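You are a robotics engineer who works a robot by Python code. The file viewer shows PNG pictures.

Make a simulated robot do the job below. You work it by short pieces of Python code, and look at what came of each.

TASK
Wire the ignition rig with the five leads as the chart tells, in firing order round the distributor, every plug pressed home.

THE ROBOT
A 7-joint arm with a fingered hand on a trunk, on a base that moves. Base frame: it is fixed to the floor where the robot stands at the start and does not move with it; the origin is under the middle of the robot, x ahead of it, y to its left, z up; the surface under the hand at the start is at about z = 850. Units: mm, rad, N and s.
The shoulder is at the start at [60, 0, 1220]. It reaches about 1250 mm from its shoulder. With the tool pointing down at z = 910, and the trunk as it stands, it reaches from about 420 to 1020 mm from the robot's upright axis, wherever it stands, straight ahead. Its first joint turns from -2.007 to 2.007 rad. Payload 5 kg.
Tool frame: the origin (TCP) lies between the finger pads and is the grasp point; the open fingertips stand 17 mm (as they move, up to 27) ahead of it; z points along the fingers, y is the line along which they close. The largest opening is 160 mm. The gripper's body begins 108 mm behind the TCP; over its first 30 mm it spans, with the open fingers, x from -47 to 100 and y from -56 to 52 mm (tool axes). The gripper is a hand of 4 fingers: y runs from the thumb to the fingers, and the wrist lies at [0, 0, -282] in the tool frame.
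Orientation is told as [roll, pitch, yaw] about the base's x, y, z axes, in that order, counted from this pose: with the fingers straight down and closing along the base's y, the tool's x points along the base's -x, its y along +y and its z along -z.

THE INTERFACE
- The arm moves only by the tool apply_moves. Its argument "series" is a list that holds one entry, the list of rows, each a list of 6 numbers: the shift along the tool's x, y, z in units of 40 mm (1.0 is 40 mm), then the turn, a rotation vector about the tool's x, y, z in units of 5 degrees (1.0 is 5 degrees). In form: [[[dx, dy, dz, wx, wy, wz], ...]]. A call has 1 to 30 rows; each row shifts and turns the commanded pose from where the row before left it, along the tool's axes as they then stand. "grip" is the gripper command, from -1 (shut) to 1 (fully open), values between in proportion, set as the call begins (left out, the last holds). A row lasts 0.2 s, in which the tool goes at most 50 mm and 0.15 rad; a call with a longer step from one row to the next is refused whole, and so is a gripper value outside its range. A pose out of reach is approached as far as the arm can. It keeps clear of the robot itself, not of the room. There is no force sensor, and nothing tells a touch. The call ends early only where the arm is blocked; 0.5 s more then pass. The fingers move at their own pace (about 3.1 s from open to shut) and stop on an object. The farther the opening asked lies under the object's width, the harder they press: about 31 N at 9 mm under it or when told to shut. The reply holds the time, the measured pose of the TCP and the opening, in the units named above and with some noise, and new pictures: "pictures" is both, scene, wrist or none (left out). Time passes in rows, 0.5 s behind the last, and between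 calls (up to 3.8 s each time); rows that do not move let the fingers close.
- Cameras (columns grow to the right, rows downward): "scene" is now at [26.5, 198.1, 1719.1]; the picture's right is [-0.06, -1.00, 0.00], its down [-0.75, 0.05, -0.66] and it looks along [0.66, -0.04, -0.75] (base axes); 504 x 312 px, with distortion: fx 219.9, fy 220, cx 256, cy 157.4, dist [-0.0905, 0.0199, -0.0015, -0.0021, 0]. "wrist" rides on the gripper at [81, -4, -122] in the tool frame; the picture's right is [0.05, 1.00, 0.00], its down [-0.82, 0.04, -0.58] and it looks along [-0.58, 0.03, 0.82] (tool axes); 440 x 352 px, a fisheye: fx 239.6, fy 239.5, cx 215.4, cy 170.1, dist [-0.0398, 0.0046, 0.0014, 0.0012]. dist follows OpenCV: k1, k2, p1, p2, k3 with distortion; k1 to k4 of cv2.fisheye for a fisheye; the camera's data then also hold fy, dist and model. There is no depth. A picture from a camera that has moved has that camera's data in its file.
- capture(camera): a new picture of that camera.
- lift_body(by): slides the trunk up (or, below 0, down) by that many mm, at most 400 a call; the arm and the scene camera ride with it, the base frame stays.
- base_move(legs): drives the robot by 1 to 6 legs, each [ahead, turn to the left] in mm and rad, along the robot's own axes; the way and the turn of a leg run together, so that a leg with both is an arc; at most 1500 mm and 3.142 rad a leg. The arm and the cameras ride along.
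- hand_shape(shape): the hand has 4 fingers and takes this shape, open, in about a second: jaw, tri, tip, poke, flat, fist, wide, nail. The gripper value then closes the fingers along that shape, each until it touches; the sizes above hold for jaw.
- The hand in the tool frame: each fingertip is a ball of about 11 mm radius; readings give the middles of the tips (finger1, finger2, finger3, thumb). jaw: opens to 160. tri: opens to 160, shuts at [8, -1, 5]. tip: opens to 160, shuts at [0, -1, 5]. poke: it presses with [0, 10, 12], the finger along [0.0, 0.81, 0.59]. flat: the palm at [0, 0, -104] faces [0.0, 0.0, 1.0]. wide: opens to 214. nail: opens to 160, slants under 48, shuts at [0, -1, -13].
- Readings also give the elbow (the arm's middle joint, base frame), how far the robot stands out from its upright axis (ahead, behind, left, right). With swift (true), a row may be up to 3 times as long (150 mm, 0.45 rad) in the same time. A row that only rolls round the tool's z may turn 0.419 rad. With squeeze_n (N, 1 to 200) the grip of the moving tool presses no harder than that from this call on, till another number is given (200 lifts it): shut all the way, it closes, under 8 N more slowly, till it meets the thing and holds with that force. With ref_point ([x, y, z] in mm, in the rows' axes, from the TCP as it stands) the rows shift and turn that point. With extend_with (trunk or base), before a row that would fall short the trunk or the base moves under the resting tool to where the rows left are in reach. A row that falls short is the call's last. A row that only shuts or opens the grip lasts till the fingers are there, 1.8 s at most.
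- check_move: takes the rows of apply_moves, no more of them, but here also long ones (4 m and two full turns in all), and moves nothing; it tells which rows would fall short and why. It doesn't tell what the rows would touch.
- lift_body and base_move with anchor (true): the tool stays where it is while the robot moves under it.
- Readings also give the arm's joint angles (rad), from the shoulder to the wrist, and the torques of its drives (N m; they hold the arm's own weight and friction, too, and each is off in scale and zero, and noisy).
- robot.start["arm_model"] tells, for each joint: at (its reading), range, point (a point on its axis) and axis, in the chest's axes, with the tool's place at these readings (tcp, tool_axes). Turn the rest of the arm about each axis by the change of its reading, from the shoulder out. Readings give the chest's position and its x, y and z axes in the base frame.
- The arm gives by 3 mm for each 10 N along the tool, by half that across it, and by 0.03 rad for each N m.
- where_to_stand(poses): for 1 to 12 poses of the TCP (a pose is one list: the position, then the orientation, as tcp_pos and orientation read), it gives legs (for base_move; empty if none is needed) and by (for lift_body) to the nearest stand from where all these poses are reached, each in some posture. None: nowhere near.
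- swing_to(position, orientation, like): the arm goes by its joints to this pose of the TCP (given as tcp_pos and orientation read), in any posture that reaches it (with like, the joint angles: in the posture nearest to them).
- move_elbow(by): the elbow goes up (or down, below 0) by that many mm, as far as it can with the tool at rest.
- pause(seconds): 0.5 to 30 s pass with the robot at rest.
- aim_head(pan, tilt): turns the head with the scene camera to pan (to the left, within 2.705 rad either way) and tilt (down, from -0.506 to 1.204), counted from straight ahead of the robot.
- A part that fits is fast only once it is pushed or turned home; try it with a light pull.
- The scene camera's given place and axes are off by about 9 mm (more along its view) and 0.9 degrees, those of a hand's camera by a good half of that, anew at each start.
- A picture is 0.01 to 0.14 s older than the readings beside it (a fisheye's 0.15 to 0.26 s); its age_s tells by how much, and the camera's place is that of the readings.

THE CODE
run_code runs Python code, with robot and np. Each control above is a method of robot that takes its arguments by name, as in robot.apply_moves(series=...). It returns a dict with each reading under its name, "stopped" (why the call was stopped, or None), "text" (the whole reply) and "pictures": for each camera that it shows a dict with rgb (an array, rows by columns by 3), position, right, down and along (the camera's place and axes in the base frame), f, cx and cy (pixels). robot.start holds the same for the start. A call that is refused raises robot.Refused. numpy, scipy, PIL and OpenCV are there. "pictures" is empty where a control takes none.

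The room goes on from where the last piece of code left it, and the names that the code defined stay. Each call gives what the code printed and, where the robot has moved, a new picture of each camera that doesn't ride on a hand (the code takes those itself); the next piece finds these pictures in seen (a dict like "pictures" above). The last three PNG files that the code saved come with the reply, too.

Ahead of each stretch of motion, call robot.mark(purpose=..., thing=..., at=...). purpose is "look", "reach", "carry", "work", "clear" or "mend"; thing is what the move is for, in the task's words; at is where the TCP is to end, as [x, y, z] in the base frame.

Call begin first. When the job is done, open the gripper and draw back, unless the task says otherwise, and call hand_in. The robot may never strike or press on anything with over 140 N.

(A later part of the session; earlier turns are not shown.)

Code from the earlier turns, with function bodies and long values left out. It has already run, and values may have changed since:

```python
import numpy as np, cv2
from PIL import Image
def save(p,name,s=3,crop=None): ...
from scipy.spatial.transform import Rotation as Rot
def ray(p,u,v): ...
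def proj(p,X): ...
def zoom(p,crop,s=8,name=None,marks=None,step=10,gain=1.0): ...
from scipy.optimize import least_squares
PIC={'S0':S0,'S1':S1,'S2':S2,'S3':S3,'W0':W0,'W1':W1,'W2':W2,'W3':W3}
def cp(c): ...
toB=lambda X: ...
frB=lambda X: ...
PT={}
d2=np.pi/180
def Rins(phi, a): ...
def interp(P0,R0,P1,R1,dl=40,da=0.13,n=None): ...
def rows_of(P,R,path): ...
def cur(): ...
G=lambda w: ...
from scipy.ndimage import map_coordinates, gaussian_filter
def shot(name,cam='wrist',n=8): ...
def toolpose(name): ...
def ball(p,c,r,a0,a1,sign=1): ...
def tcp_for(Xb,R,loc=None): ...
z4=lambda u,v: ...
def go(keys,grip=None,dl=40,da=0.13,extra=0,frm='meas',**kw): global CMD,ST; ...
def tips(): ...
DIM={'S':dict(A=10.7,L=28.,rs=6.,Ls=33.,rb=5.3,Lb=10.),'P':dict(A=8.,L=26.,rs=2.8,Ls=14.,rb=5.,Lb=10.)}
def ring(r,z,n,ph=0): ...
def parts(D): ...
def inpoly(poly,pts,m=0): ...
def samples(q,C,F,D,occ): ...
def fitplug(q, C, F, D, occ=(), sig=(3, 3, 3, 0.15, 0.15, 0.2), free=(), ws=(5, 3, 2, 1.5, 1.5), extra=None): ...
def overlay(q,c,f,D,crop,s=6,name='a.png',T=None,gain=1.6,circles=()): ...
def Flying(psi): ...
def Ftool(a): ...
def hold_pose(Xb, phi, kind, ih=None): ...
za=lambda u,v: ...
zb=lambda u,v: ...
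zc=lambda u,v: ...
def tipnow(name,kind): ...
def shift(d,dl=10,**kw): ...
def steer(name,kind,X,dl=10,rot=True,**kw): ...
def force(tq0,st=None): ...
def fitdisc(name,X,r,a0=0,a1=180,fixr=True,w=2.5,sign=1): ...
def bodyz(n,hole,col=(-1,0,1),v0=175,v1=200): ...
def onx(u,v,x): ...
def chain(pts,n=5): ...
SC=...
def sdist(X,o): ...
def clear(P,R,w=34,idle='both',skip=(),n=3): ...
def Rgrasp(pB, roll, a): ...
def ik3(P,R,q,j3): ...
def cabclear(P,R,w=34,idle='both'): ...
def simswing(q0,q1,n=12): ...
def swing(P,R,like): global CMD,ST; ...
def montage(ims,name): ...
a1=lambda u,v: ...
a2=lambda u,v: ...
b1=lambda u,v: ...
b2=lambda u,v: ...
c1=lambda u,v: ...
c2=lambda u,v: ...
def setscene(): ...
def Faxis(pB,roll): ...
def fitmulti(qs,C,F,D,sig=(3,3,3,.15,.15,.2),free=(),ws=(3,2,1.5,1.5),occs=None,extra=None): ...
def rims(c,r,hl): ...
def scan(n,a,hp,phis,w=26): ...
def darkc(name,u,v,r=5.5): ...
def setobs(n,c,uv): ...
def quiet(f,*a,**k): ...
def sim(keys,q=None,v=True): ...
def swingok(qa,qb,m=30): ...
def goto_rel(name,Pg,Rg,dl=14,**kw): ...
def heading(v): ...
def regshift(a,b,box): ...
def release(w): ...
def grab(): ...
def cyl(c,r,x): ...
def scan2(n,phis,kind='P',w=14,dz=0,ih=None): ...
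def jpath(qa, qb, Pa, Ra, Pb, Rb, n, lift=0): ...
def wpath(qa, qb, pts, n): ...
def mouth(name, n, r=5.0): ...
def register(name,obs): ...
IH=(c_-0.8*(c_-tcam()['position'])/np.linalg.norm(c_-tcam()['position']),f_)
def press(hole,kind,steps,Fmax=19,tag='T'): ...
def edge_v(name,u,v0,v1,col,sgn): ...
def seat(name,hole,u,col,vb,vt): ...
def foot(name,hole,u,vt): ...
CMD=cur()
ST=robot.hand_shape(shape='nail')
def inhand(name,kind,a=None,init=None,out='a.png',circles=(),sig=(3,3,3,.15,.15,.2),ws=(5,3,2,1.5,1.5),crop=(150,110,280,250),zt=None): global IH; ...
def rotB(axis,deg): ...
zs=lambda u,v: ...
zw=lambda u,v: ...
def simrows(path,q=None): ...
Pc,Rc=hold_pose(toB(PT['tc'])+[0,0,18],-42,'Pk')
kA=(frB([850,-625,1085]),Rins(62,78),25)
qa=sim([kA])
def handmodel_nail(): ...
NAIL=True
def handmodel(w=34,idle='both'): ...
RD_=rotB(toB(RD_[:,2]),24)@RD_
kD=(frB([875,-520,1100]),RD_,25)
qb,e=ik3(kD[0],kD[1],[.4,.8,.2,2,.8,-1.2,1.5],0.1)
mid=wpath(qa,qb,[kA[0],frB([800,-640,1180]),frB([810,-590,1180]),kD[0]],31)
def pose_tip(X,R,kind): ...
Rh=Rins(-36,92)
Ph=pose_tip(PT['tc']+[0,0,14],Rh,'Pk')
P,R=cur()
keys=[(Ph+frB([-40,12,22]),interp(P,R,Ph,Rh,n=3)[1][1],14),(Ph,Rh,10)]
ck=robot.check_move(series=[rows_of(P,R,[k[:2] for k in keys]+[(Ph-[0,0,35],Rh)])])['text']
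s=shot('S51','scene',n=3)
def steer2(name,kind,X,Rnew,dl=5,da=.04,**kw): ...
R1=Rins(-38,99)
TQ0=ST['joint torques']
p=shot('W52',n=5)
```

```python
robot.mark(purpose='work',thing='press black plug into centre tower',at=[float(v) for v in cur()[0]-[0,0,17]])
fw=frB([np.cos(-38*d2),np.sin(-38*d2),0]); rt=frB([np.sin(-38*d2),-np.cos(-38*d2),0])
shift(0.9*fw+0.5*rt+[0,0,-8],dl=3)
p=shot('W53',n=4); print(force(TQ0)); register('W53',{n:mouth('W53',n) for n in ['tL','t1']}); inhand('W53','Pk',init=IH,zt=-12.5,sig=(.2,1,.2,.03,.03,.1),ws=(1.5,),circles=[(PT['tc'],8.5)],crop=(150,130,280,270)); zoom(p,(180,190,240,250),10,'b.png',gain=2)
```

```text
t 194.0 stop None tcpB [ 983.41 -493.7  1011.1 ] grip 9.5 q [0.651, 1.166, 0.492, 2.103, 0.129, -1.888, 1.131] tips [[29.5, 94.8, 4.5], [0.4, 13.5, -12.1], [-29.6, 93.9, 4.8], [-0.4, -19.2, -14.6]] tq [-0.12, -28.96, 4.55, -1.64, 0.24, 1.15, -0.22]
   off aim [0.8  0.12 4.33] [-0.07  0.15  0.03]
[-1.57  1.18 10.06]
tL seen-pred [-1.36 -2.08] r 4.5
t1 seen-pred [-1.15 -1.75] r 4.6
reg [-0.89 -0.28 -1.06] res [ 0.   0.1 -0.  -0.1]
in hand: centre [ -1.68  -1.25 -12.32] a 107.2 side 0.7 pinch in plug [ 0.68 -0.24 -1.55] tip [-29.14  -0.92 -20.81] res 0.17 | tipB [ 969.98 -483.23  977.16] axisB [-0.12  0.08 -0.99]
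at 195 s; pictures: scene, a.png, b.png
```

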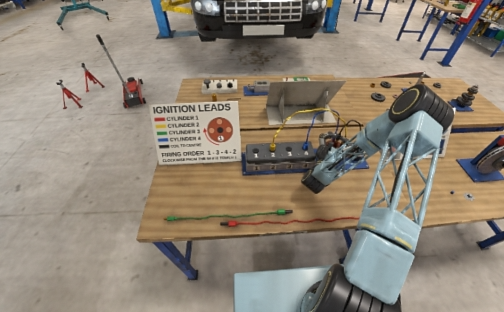

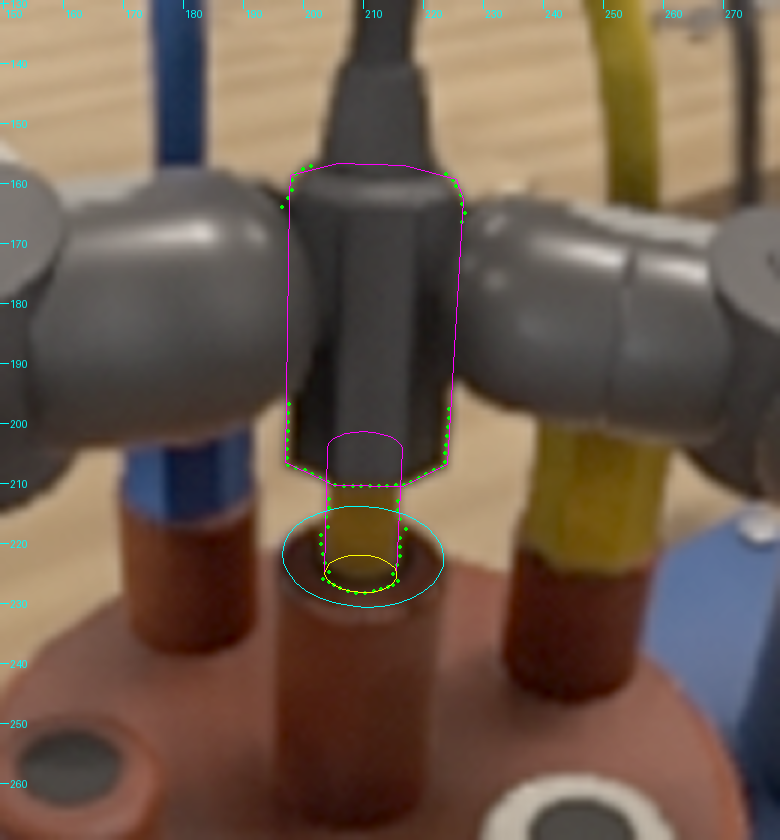

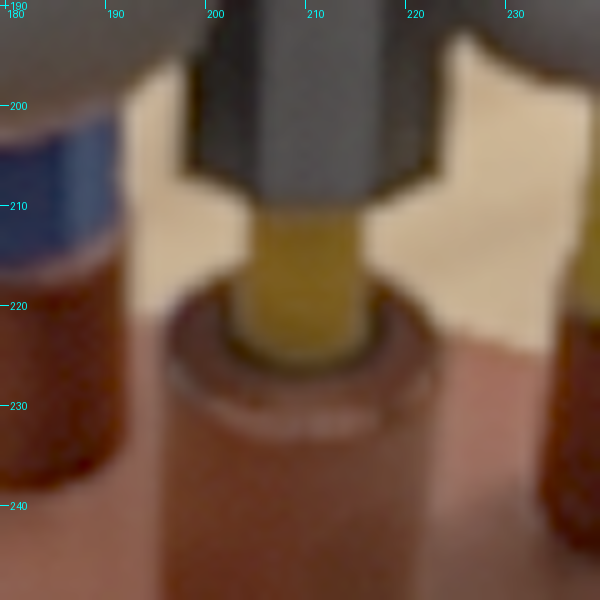

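```python
def pivot(deg,d,n=4):
    P,R=CMD; pin=np.array([0,-1,-12.5 if NAIL else 5.2]); R2=R@Rot.from_rotvec([0,-deg*d2,0]).as_matrix()
    go([(P+R@pin+np.array(d)-R2@pin,R2)],frm='cmd',da=abs(deg)*d2/n+1e-6)
    return R2
P,R=CMD; Rt=R@Rot.from_rotvec([0,-10*d2,0]).as_matrix(); print(np.degrees(np.arccos(-R[2,2])),np.degrees(np.arccos(-Rt[2,2])))
assert np.degrees(np.arccos(-Rt[2,2]))<92
pivot(10,-4.3*fw,n=5)
p=shot('W54',n=4); print(force(TQ0)); register('W54',{n:mouth('W54',n) for n in ['tL','t1']}); inhand('W54','Pk',init=(IH[0],Ftool(93)),zt=-12.5,sig=(.5,1,.5,.15,.03,.1),ws=(4,2,1.5),circles=[(PT['tc'],8.5)],crop=(150,130,280,270)); zoom(p,(180,190,240,250),10,'b.png',gain=2)
```

```text
99.17565812693496 89.17567365521496
t 196.4 stop None tcpB [ 980.68 -492.47 1007.5 ] grip 8.9 q [0.695, 1.093, 0.559, 2.161, 0.223, -1.726, 1.11] tips [[29.5, 94.8, 4.5], [0.4, 13.5, -12.1], [-29.6, 93.9, 4.8], [0.2, -18.8, -14.0]] tq [-1.51, -28.62, 5.81, 0.33, -0.37, 0.06, -0.27]
   off aim [ 1.33 -1.2   2.9 ] [-0.19  0.68  0.26]
[ 3.86 -3.38  6.46]
tL seen-pred [-0.39  0.87] r 4.6
t1 seen-pred [0.92 1.57] r 4.9
reg [ 1.37 -0.81 -1.03] res [ 0.2  0.3 -0.2 -0.3]
in hand: centre [ -0.97  -1.31 -12.29] a 92.1 side 0.2 pinch in plug [ 0.25 -0.31 -0.96] tip [-29.7   -1.19 -13.34] res 0.28 | tipB [ 971.84 -484.72  976.62] axisB [-0.03  0.02 -1.  ]
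at 196 s; pictures: scene, a.png, b.png
```

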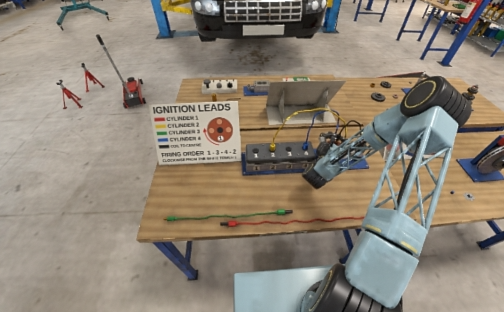

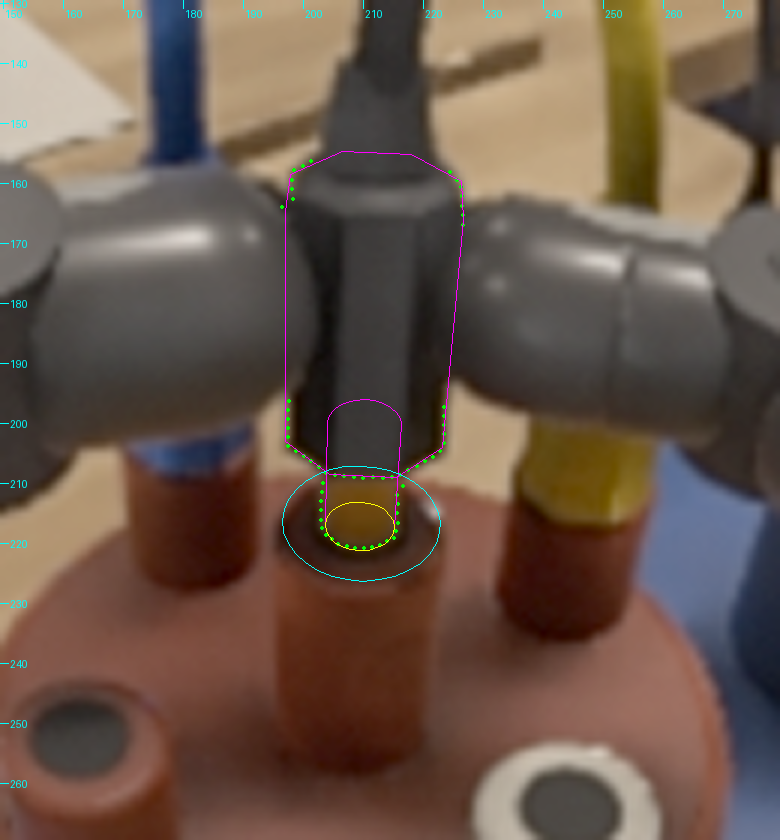

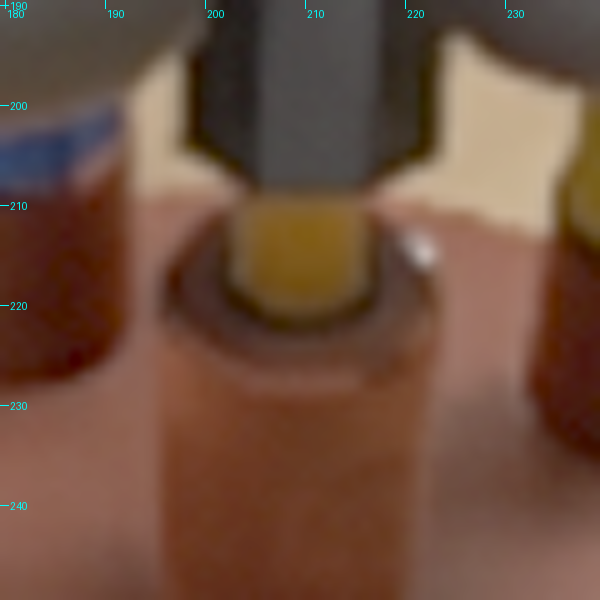

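```python
import inspect
shot('W55'); shot('S55','scene')
print(force(TQ0)); t,ax=tipnow('W55','Pk'); print(toB(t),toB(ax),toB(PT['tc']), toB(CMD[0]))
zoom(cp('W55'),(0,0,440,352),2.5,'a.png')
u=proj(cp('S55'),PT['tc'])[0]; print(u)
zoom(cp('S55'),(int(u[0])-70,int(u[1])-70,int(u[0])+80,int(u[1])+50),7,'b.png')
print(SC.keys(), IH)
P,R=cur(); print(clear(P,R,14,skip=('tcT',),n=5))
```

```text
[ 3.86 -3.38  6.46]
[ 970.46 -483.91  977.64] [-0.03  0.02 -1.  ] [ 970.24 -483.64  979.43] [ 979.35 -491.27 1004.6 ]
[335.94 141.55]
dict_keys(['table', 'plate', 'block', 'dist', 'coil', 'coilT', 'tcT', 't1T', 'tBT', 'tLT', 'tRT', 'p4', 'pB', 'chart0', 'chart1', 'chart2', 'chart3', 'chart4', 'chart5', 'chart6', 'p2', 'pR', 'poster0', 'poster1', 'poster2', 'poster3', 'poster4']) (array([ -0.97,  -1.31, -12.29]), array([[ 0.04, -0.  , -1.  ],
       [ 0.  , -1.  ,  0.  ],
       [-1.  , -0.  , -0.04]]))
[(2.2, 'f2', 'pR'), (3.2, 'f2tip', 'pR'), (7.3, 'thtip', 'pB'), (9.2, 'th', 'pB'), (17.4, 'palm', 'block')]
at 196 s; pictures: a.png, b.png
```

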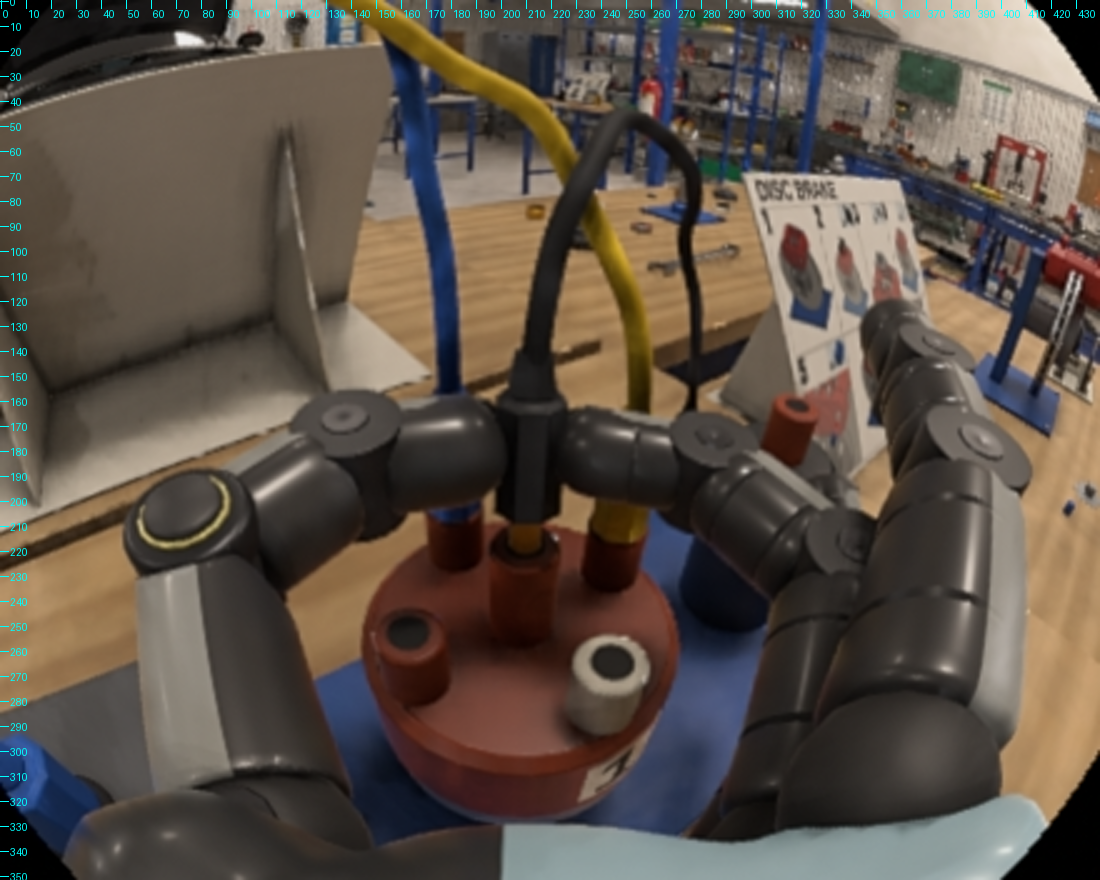

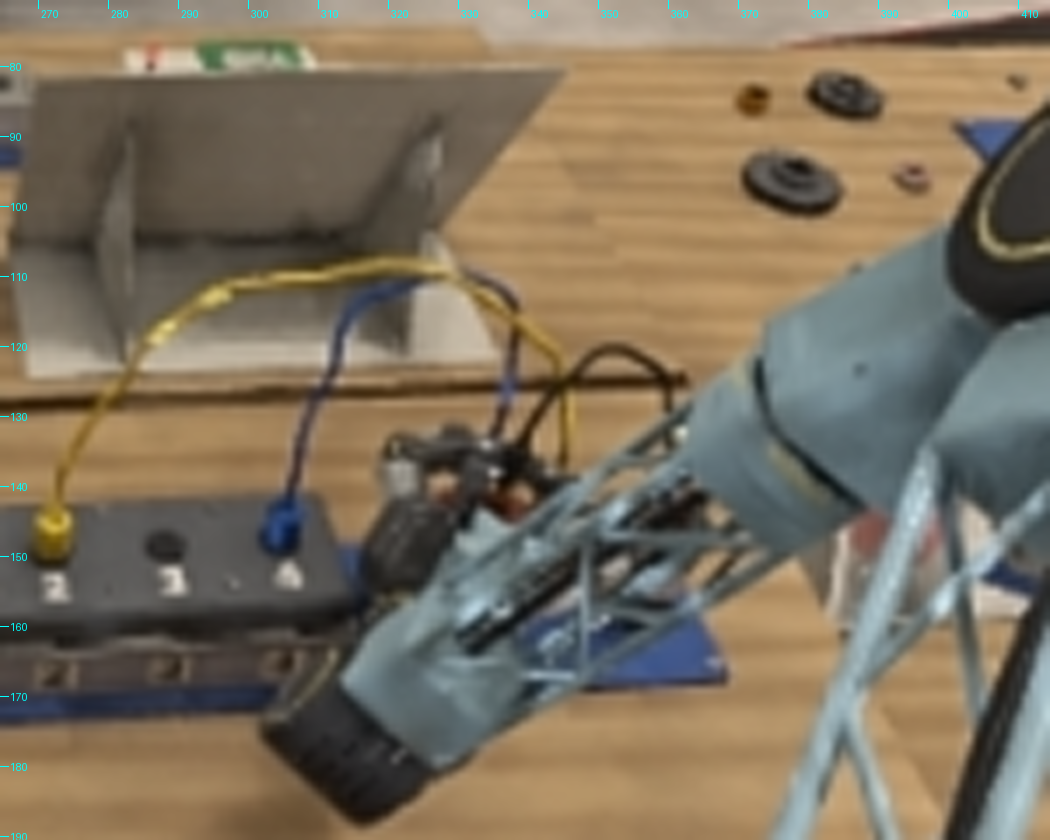

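```python
robot.mark(purpose='work',thing='black lead plug in the distributor centre tower',at=list(frB([980,-492,993])))
quiet(shift,frB([0.8,-0.7,-6]),dl=5); shot('T0',n=5); print(force(TQ0), toB(cur()[0]))
shot('W56'); inhand('W56','Pk',init=IH,zt=-12.5,out='a.png')
```

```text
[ 1.94 -2.51 19.66] [ 982.07 -492.55 1005.  ]
in hand: centre [ -0.14  -1.09 -11.94] a 94.0 side 0.2 pinch in plug [ 0.57 -0.07 -0.1 ] tip [-28.82  -1.   -13.94] res 0.22 | tipB [ 971.04 -483.53  976.49] axisB [-0.06  0.05 -1.  ]
at 198 s; pictures: scene, a.png
```

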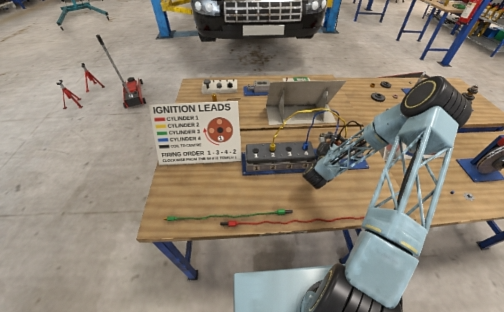

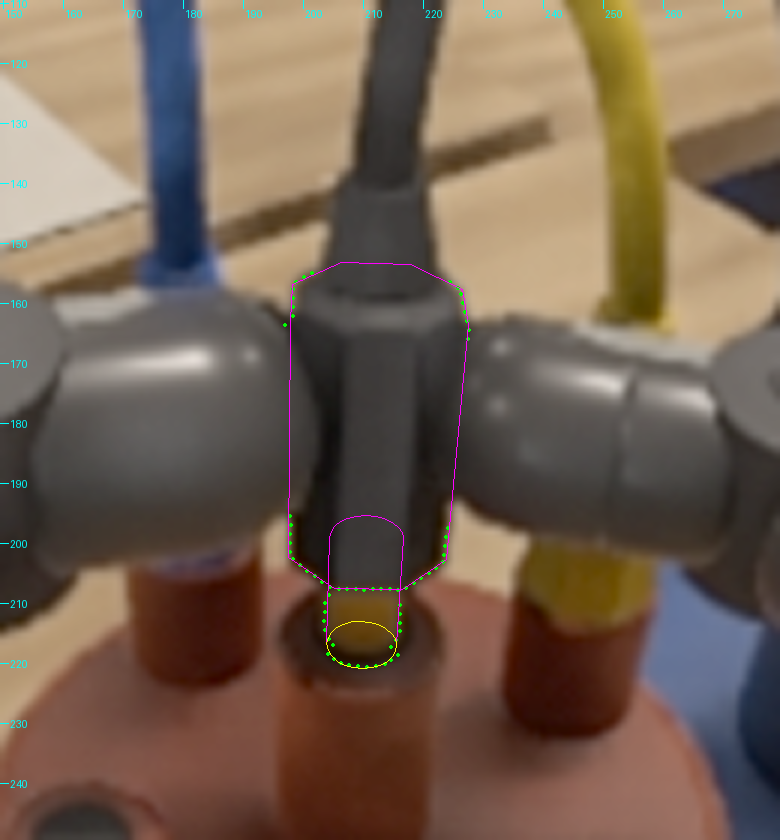

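```python
shot('W56',n=16)
a=zoom(cp('W55'),(185,185,265,245),9,None,gain=1.8); b=zoom(cp('W56'),(185,185,265,245),9,None,gain=1.8)
im=Image.new('RGB',(a.width*2,a.height)); im.paste(a,(0,0)); im.paste(b,(a.width,0)); im.save('a.png')
zoom(cp('W56'),(140,130,300,300),6,'b.png',gain=1.6)
print(DIM['Pk'],DIM['P'])
print(list(PIC.keys()))
```

```text
{'A': 8.0, 'L': 27.5, 'rs': 3.8, 'Ls': 15.0, 'rb': 5.0, 'Lb': 10.0} {'A': 8.4, 'L': 27.5, 'rs': 3.6, 'Ls': 15.0, 'rb': 5.0, 'Lb': 10.0}
['S0', 'S1', 'S2', 'S3', 'W0', 'W1', 'W2', 'W3', 'W4', 'W5', 'S5', 'W6', 'W7', 'W8', 'S8', 'W9', 'W10', 'W11', 'W12', 'W13', 'S13', 'W14', 'W15', 'S15', 'W16', 'W17', 'W18', 'S18', 'W19', 'T0', 'T1', 'T2', 'T3', 'T4', 'T5', 'T6', 'T7', 'W20', 'W21', 'W22', 'W23', 'W24', 'W25', 'W26', 'W27', 'W28', 'S28', 'W29', 'W30', 'W31', 'W32', 'W33', 'S33', 'W34', 'W35', 'W36', 'S37', 'W37', 'W38', 'W39', 'W40', 'W41', 'W42', 'W43', 'W44', 'W45', 'W46', 'S47', 'W47', 'S48', 'W48', 'W49', 'S49', 'S50', 'W50', 'W51', 'S51', 'W52', 'W53', 'W54', 'W55', 'S55', 'W56']
at 198 s; pictures: a.png, b.png
```

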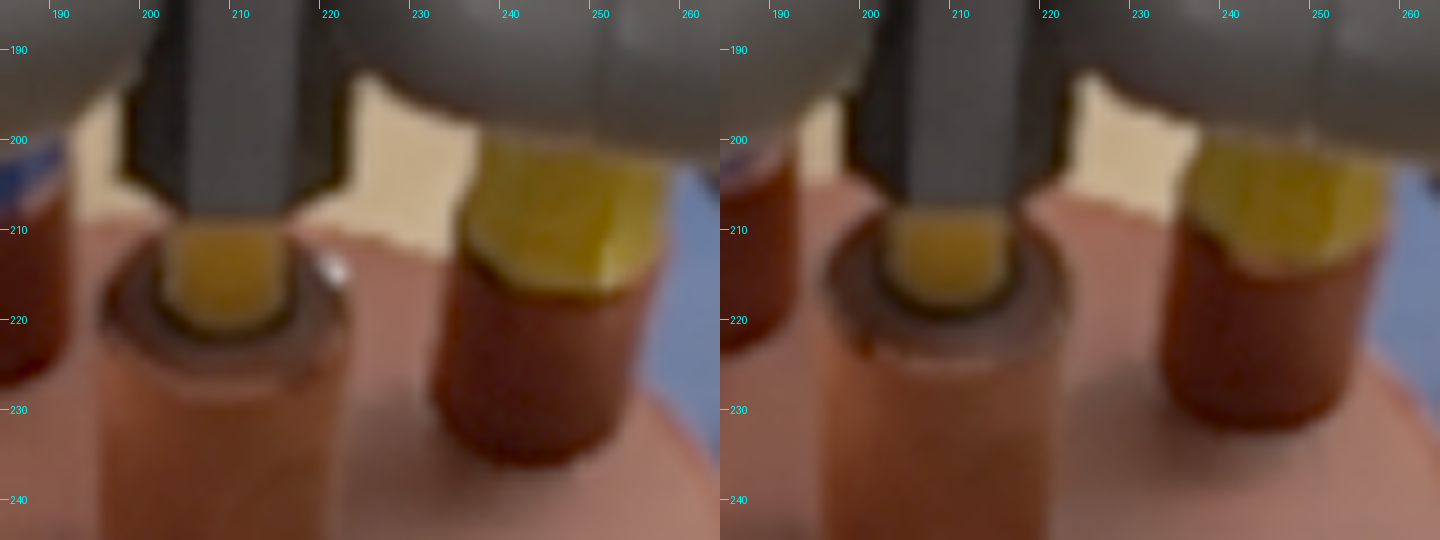

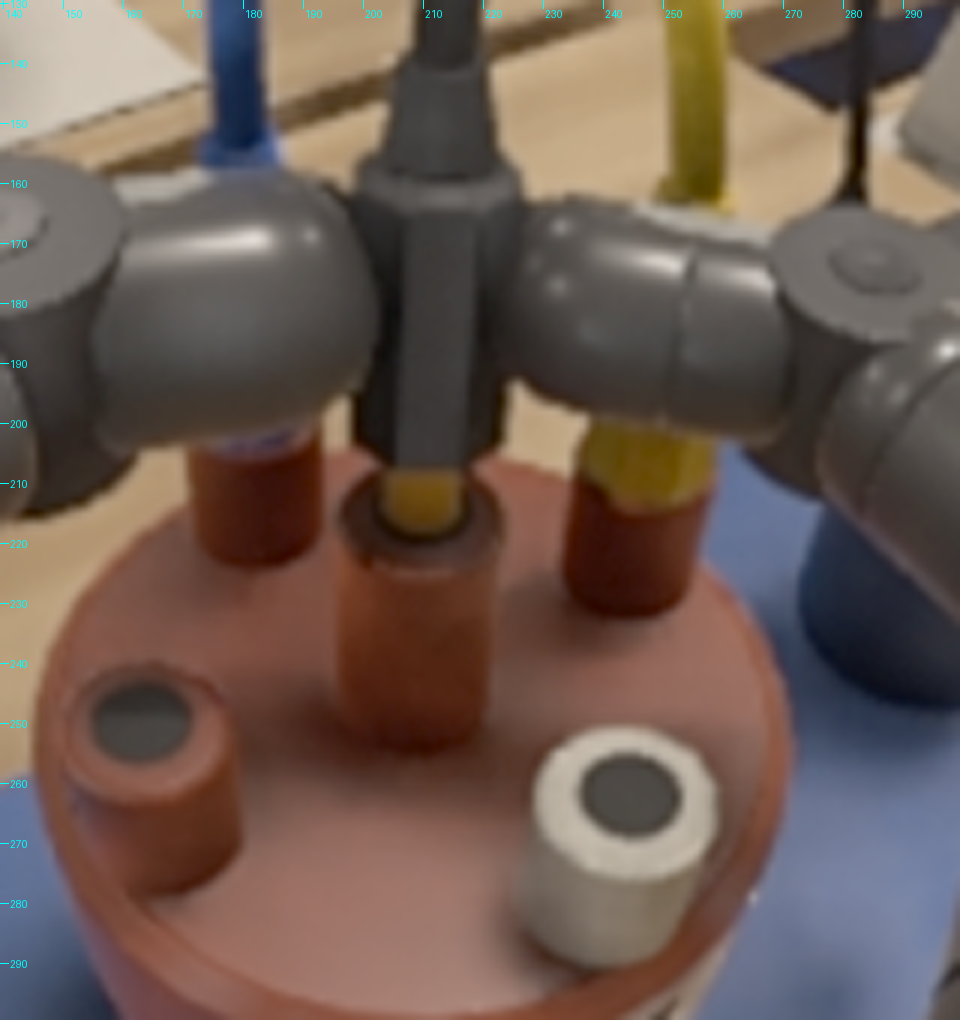

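```python
def pshift(a,b,box):
    A=PIC[a]['rgb'].astype(float); B=PIC[b]['rgb'].astype(float)
    Y,X=np.mgrid[box[1]:box[3],box[0]:box[2]]
    A=gaussian_filter(A.mean(2),.6); B=gaussian_filter(B.mean(2),.6); ta=A[Y,X]; ta=(ta-ta.mean())/ta.std()
    def f(x):
        v=map_coordinates(B,[Y+x[1],X+x[0]],order=3); return ((v-v.mean())/v.std()-ta).ravel()
    s=least_squares(f,[0,0]); return s.x.round(2),round(float(np.std(s.fun)),2)
for n,b in dict(thtip=(170,165,198,190),thkn=(120,158,158,180),f2tip=(228,165,250,190),f2kn=(270,166,300,185),plugtop=(202,150,224,168),plugbot=(203,203,218,211),neck=(202,135,224,148),f1=(350,122,390,150)).items(): print(n,pshift('W55','W56',b))
print(PIC['W55']['st']['fingertips'],PIC['W56']['st']['fingertips'])
print(SC['pR'],SC['pB'])
P,R=toolpose('W56')
for n in ['tR','tB','tc']: print(n,R.T@(PT[n]+[0,0,27.5]-P))
a=zoom(cp('W55'),(190,120,310,240),6,None,gain=1.8); b=zoom(cp('W56'),(190,120,310,240),6,None,gain=1.8)
im=Image.new('RGB',(a.width*2,a.height)); im.paste(a,(0,0)); im.paste(b,(a.width,0)); im.save('a.png')
```

```text
thtip (array([-0.07,  0.37]), 0.1)
thkn (array([0.28, 0.27]), 0.44)
f2tip (array([0.19, 0.2 ]), 0.1)
f2kn (array([0.19, 0.26]), 0.46)
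plugtop (array([ 0.83, -0.42]), 0.38)
plugbot (array([-0.96, -1.32]), 0.62)
neck (array([ 0.52, -5.85]), 0.35)
f1 (array([0.07, 0.27]), 0.27)
[[29.5, 94.8, 4.5], [0.4, 13.5, -12.1], [-29.6, 93.9, 4.8], [0.2, -18.8, -14.0]] [[29.5, 94.8, 4.5], [0.4, 13.5, -12.1], [-29.6, 93.9, 4.8], [0.2, -18.8, -14.0]]
('cyl', (np.float64(970.1330688536895), np.float64(-519.02311495543), 9.1, 1005)) ('cyl', (np.float64(1006.6397260995614), np.float64(-483.53771161963834), 9.1, 1005))
tR [-9.71 27.52  6.99]
tB [-10.56 -22.72  13.75]
tc [  1.6   -0.49 -14.76]
at 198 s; pictures: a.png
```

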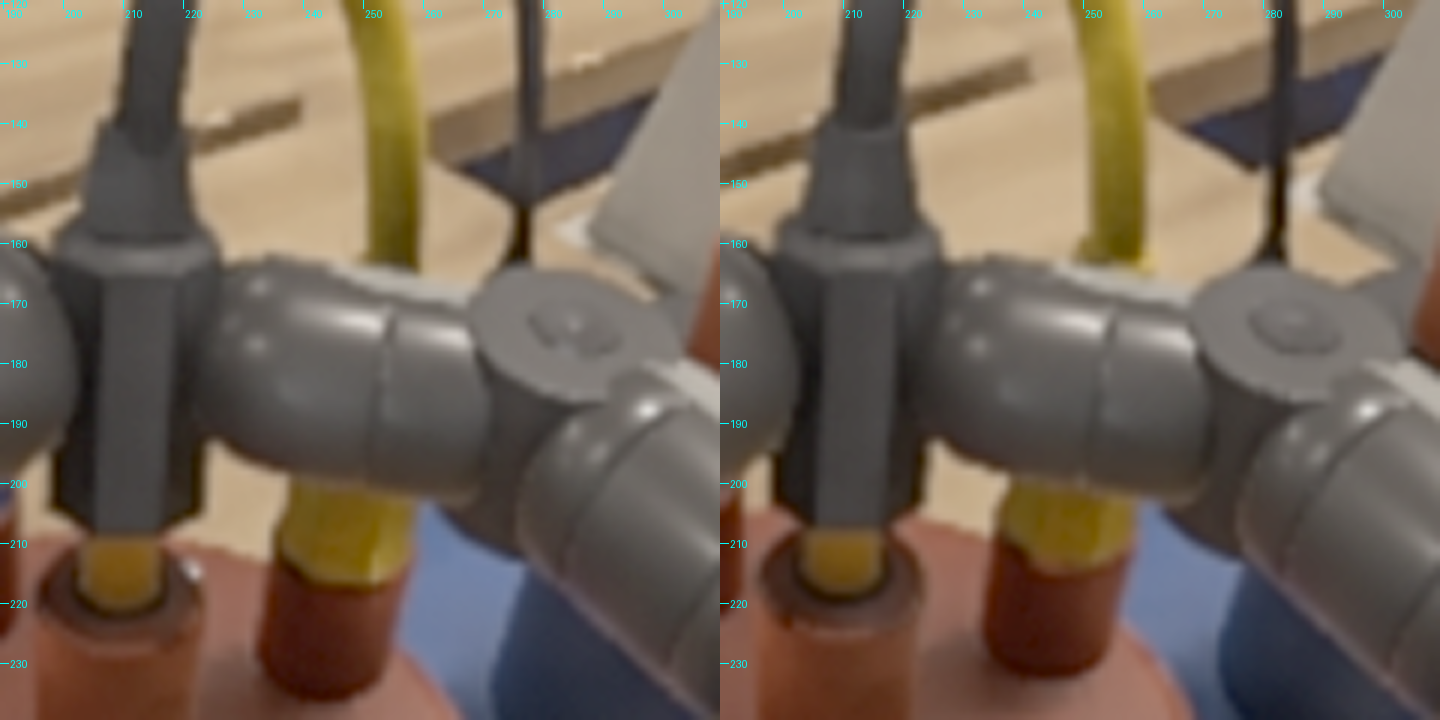

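```python
quiet(shift,frB([-1.2,0.9,-1]),dl=5); shot('W57',n=12); print(force(TQ0), toB(cur()[0]), toB(CMD[0]))
a=zoom(cp('W56'),(170,130,290,250),6,None,gain=1.8); b=zoom(cp('W57'),(170,130,290,250),6,None,gain=1.8)
im=Image.new('RGB',(a.width*2,a.height)); im.paste(a,(0,0)); im.paste(b,(a.width,0)); im.save('a.png')
for n,b in dict(thtip=(170,165,198,190),f2tip=(228,165,250,190),plugtop=(202,150,224,168),plugbot=(203,203,218,211),tL=(148,238,182,268),t1=(226,246,262,280)).items(): print(n,pshift('W56','W57',b))
```

```text
[ 1.63 -1.81 10.28] [ 979.22 -491.81 1001.9 ] [ 978.95 -491.07  997.6 ]
thtip (array([1.29, 0.42]), 0.16)
f2tip (array([-0.57,  0.34]), 0.14)
plugtop (array([0.44, 1.74]), 0.36)
plugbot (array([ 1.02, -1.29]), 1.13)
tL (array([-0.3, -6.8]), 0.42)
t1 (array([ 0.64, -7.05]), 0.21)
at 201 s; pictures: scene, a.png
```

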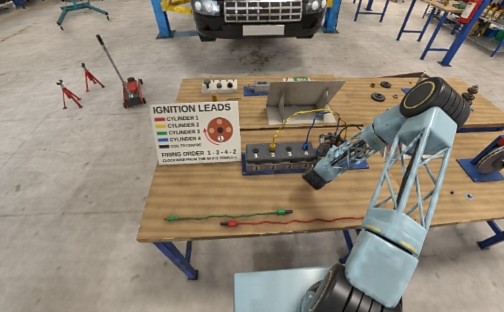

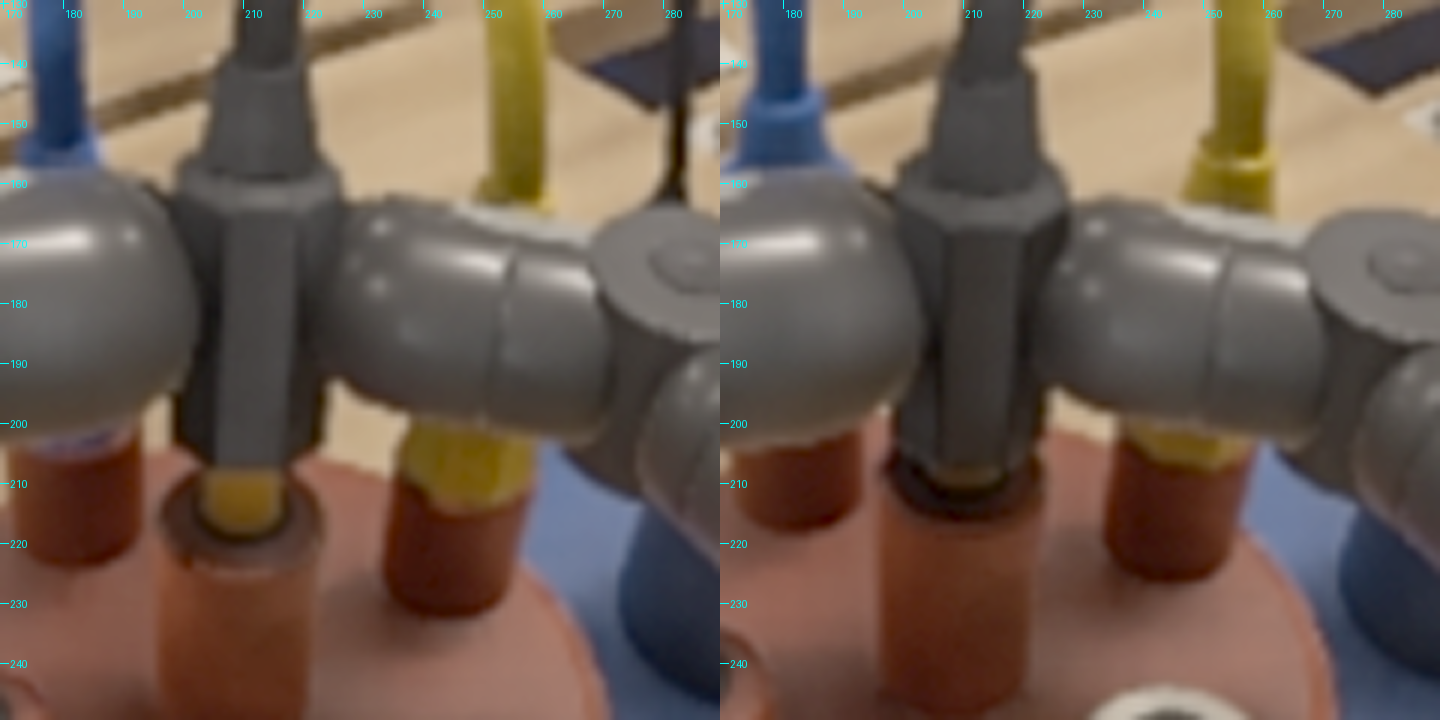

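```python
n=press('tc','Pk',[5,4,3,3],Fmax=19)
shot('W58',n=12); print(force(TQ0), toB(cur()[0]), toB(CMD[0]))
zoom(cp('W58'),(140,110,300,270),6,'a.png',gain=1.8)
```

```text
0 cmd 992.6 depth 7.6 F [ 0.3  -0.51 15.79] None
1 cmd 988.6 depth 12.6 F [ 1.14 -1.06 13.77] None
2 cmd 985.6 depth 12.9 F [-1.12  0.01 20.29] None
[-1.12  0.01 20.29] [ 978.39 -490.24  994.6 ] [ 978.95 -491.07  985.6 ]
at 203 s; pictures: scene, a.png
```

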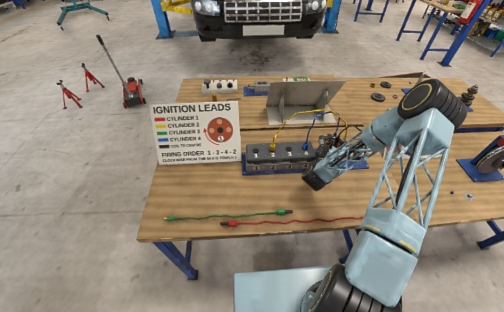

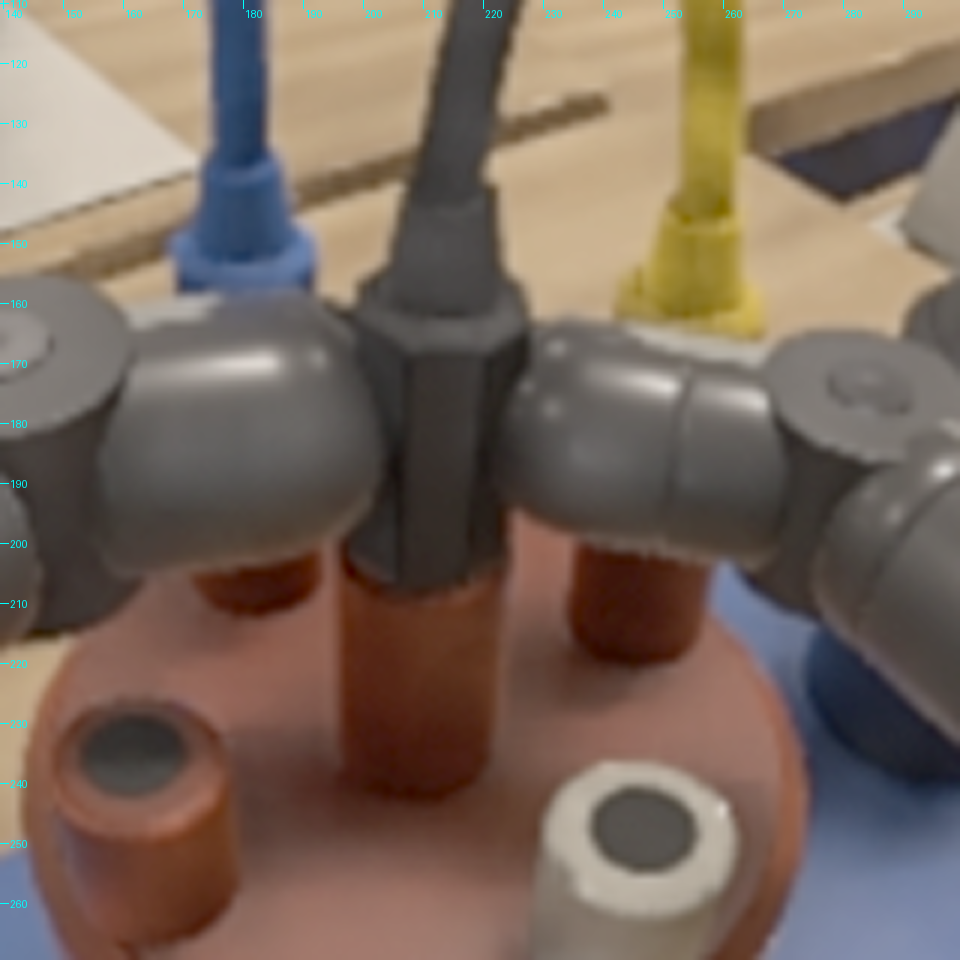

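```python
def hz(name,hole,u,v,r_):
    o,d=ray(cp(name),u,v); h=d[:2]/np.linalg.norm(d[:2]); t=((PT[hole][:2]-o[:2])@h-r_)/np.linalg.norm(d[:2]); return (o+t*d)[2]
for nme,u,v0,v1 in [('W56',209,215,260),('W58',210,198,250)]:
    g=PIC[nme]['rgb'][v0:v1,u-2:u+3].astype(float).mean(1)
    print(nme,[(v0+i,*g[i].round().astype(int).tolist()) for i in range(len(g))])
```

```text
W56 [(215, 51, 26, 3), (216, 45, 23, 2), (217, 39, 21, 5), (218, 27, 14, 4), (219, 13, 4, 0), (220, 13, 5, 2), (221, 23, 11, 8), (222, 30, 15, 11), (223, 34, 15, 10), (224, 43, 19, 12), (225, 59, 28, 20), (226, 57, 24, 15), (227, 50, 18, 8), (228, 45, 15, 6), (229, 45, 15, 6), (230, 44, 14, 6), (231, 45, 14, 6), (232, 44, 14, 6), (233, 43, 14, 5), (234, 42, 13, 5), (235, 43, 13, 4), (236, 43, 13, 4), (237, 43, 13, 4), (238, 43, 13, 4), (239, 42, 12, 4), (240, 42, 12, 4), (241, 41, 12, 4), (242, 41, 11, 4), (243, 42, 12, 4), (244, 42, 12, 4), (245, 42, 11, 4), (246, 40, 11, 4), (247, 38, 9, 3), (248, 35, 8, 3), (249, 32, 7, 2), (250, 29, 6, 2), (251, 27, 5, 1), (252, 25, 5, 1), (253, 22, 3, 1), (254, 20, 3, 0), (255, 23, 4, 1), (256, 30, 10, 5), (257, 38, 15, 9), (258, 42, 19, 12), (259, 46, 21, 14)]
W58 [(198, 14, 11, 9), (199, 14, 10, 8), (200, 14, 10, 8), (201, 14, 10, 8), (202, 14, 9, 8), (203, 14, 9, 8), (204, 14, 9, 7), (205, 14, 9, 7), (206, 15, 9, 7), (207, 16, 8, 5), (208, 19, 7, 3), (209, 27, 9, 5), (210, 37, 14, 8), (211, 41, 14, 6), (212, 43, 15, 6), (213, 45, 15, 6), (214, 44, 15, 7), (215, 44, 15, 6), (216, 43, 15, 6), (217, 43, 15, 6), (218, 42, 14, 5), (219, 42, 14, 5), (220, 42, 14, 5), (221, 40, 12, 5), (222, 38, 12, 4), (223, 38, 11, 4), (224, 36, 11, 4), (225, 35, 10, 4), (226, 34, 9, 3), (227, 33, 8, 3), (228, 32, 8, 3), (229, 31, 7, 3), (230, 29, 7, 2), (231, 28, 6, 2), (232,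 27, 5, 2), (233, 26, 5, 1), (234, 24, 4, 1), (235, 24, 4, 2), (236, 24, 4, 2), (237, 23, 4, 1), (238, 22, 4, 1), (239, 21, 4, 1), (240, 20, 4, 1), (241, 18, 2, 1), (242, 17, 2, 0), (243, 21, 4, 1), (244, 28, 8, 4), (245, 33, 13, 7), (246, 36, 14, 9), (247, 40, 17, 11), (248, 44, 20, 14), (249, 48, 23, 16)]
at 203 s; pictures: none, as the robot has not moved
```

```python
print('W56 rim',hz('W56','tc',209,224.2,9.3),'foot',hz('W56','tc',208.5,254.8,9.3))
print('W58 body bottom',hz('W58','tc',211,207.3,8.2),'dark edge',hz('W58','tc',211,209.0,9.3),'foot',hz('W58','tc',209,242.8,9.3))
print('W57 rim',hz('W57','tc',210,216.3,9.3),'foot',hz('W57','tc',209,248.3,9.3),'body',hz('W57','tc',211,207.3,8.2))
shot('S58','scene'); zoom(cp('W58'),(0,0,440,352),2.5,'a.png',gain=1.3)
```

```text
W56 rim 980.6222489606345 foot 946.0211435497492
W58 body bottom 980.4001398890136 dark edge 980.0600720002918 foot 945.6370078888835
W57 rim 981.926783666987 foot 947.3964277598793 body 988.7199211862113
at 203 s; pictures: a.png
```

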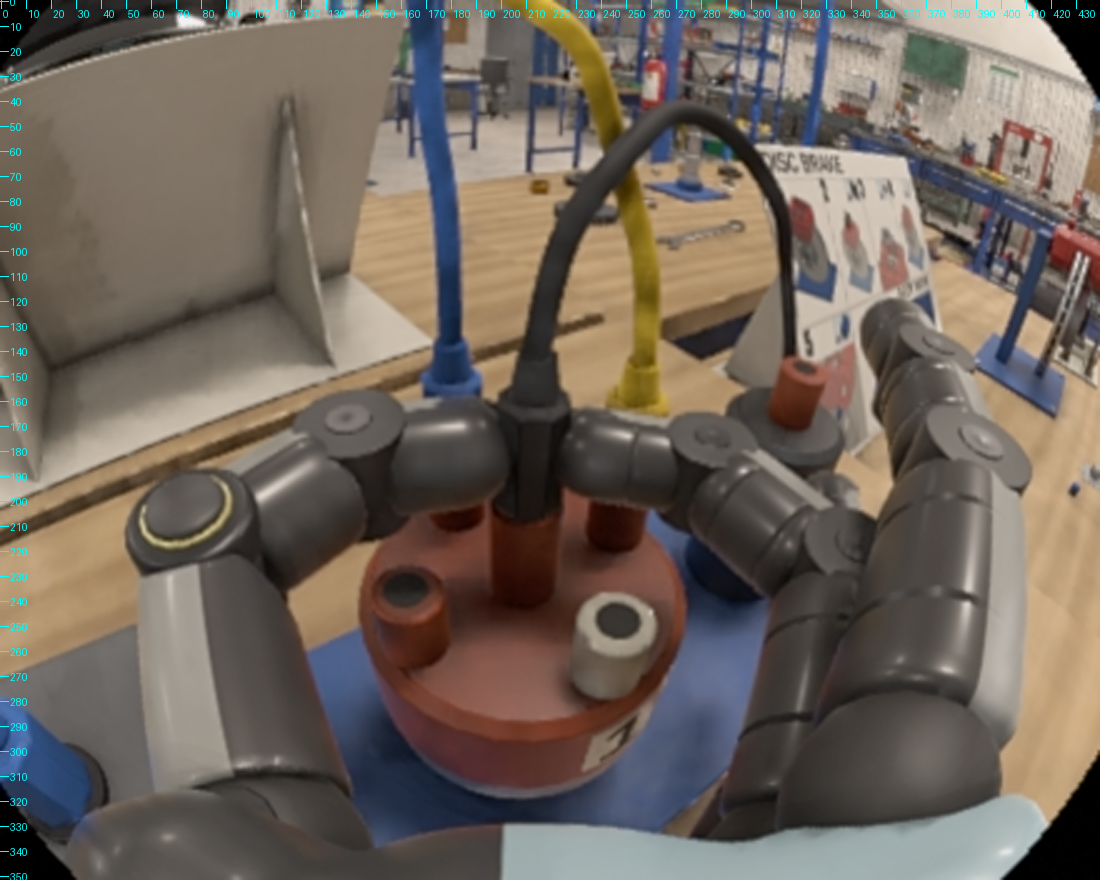

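```python
robot.mark(purpose='work',thing='light pull on the black plug in the centre tower',at=list(frB([979,-491,997])))
quiet(shift,[0,0,12.5],dl=7); shot('W59',n=12); print(force(TQ0), toB(cur()[0]), toB(CMD[0]))
zoom(cp('W59'),(140,110,300,270),6,'a.png',gain=1.8)
g=PIC['W59']['rgb'][200:252,208:213].astype(float).mean(1); print([(200+i,int(g[i,0])) for i in range(len(g))])
```

```text
[-1.44  0.26 -7.18] [ 978.05 -491.73  996.4 ] [ 978.95 -491.07  998.1 ]
[(200, 14), (201, 13), (202, 13), (203, 13), (204, 13), (205, 14), (206, 14), (207, 14), (208, 16), (209, 23), (210, 30), (211, 33), (212, 37), (213, 41), (214, 42), (215, 42), (216, 43), (217, 43), (218, 44), (219, 44), (220, 44), (221, 44), (222, 45), (223, 44), (224, 45), (225, 45), (226, 43), (227, 40), (228, 36), (229, 35), (230, 33), (231, 31), (232, 30), (233, 28), (234, 26), (235, 25), (236, 24), (237, 23), (238, 23), (239, 22), (240, 21), (241, 19), (242, 18), (243, 21), (244, 26), (245, 31), (246, 35), (247, 39), (248, 44), (249, 48), (250, 52), (251, 57)]
at 203 s; pictures: scene, a.png
```

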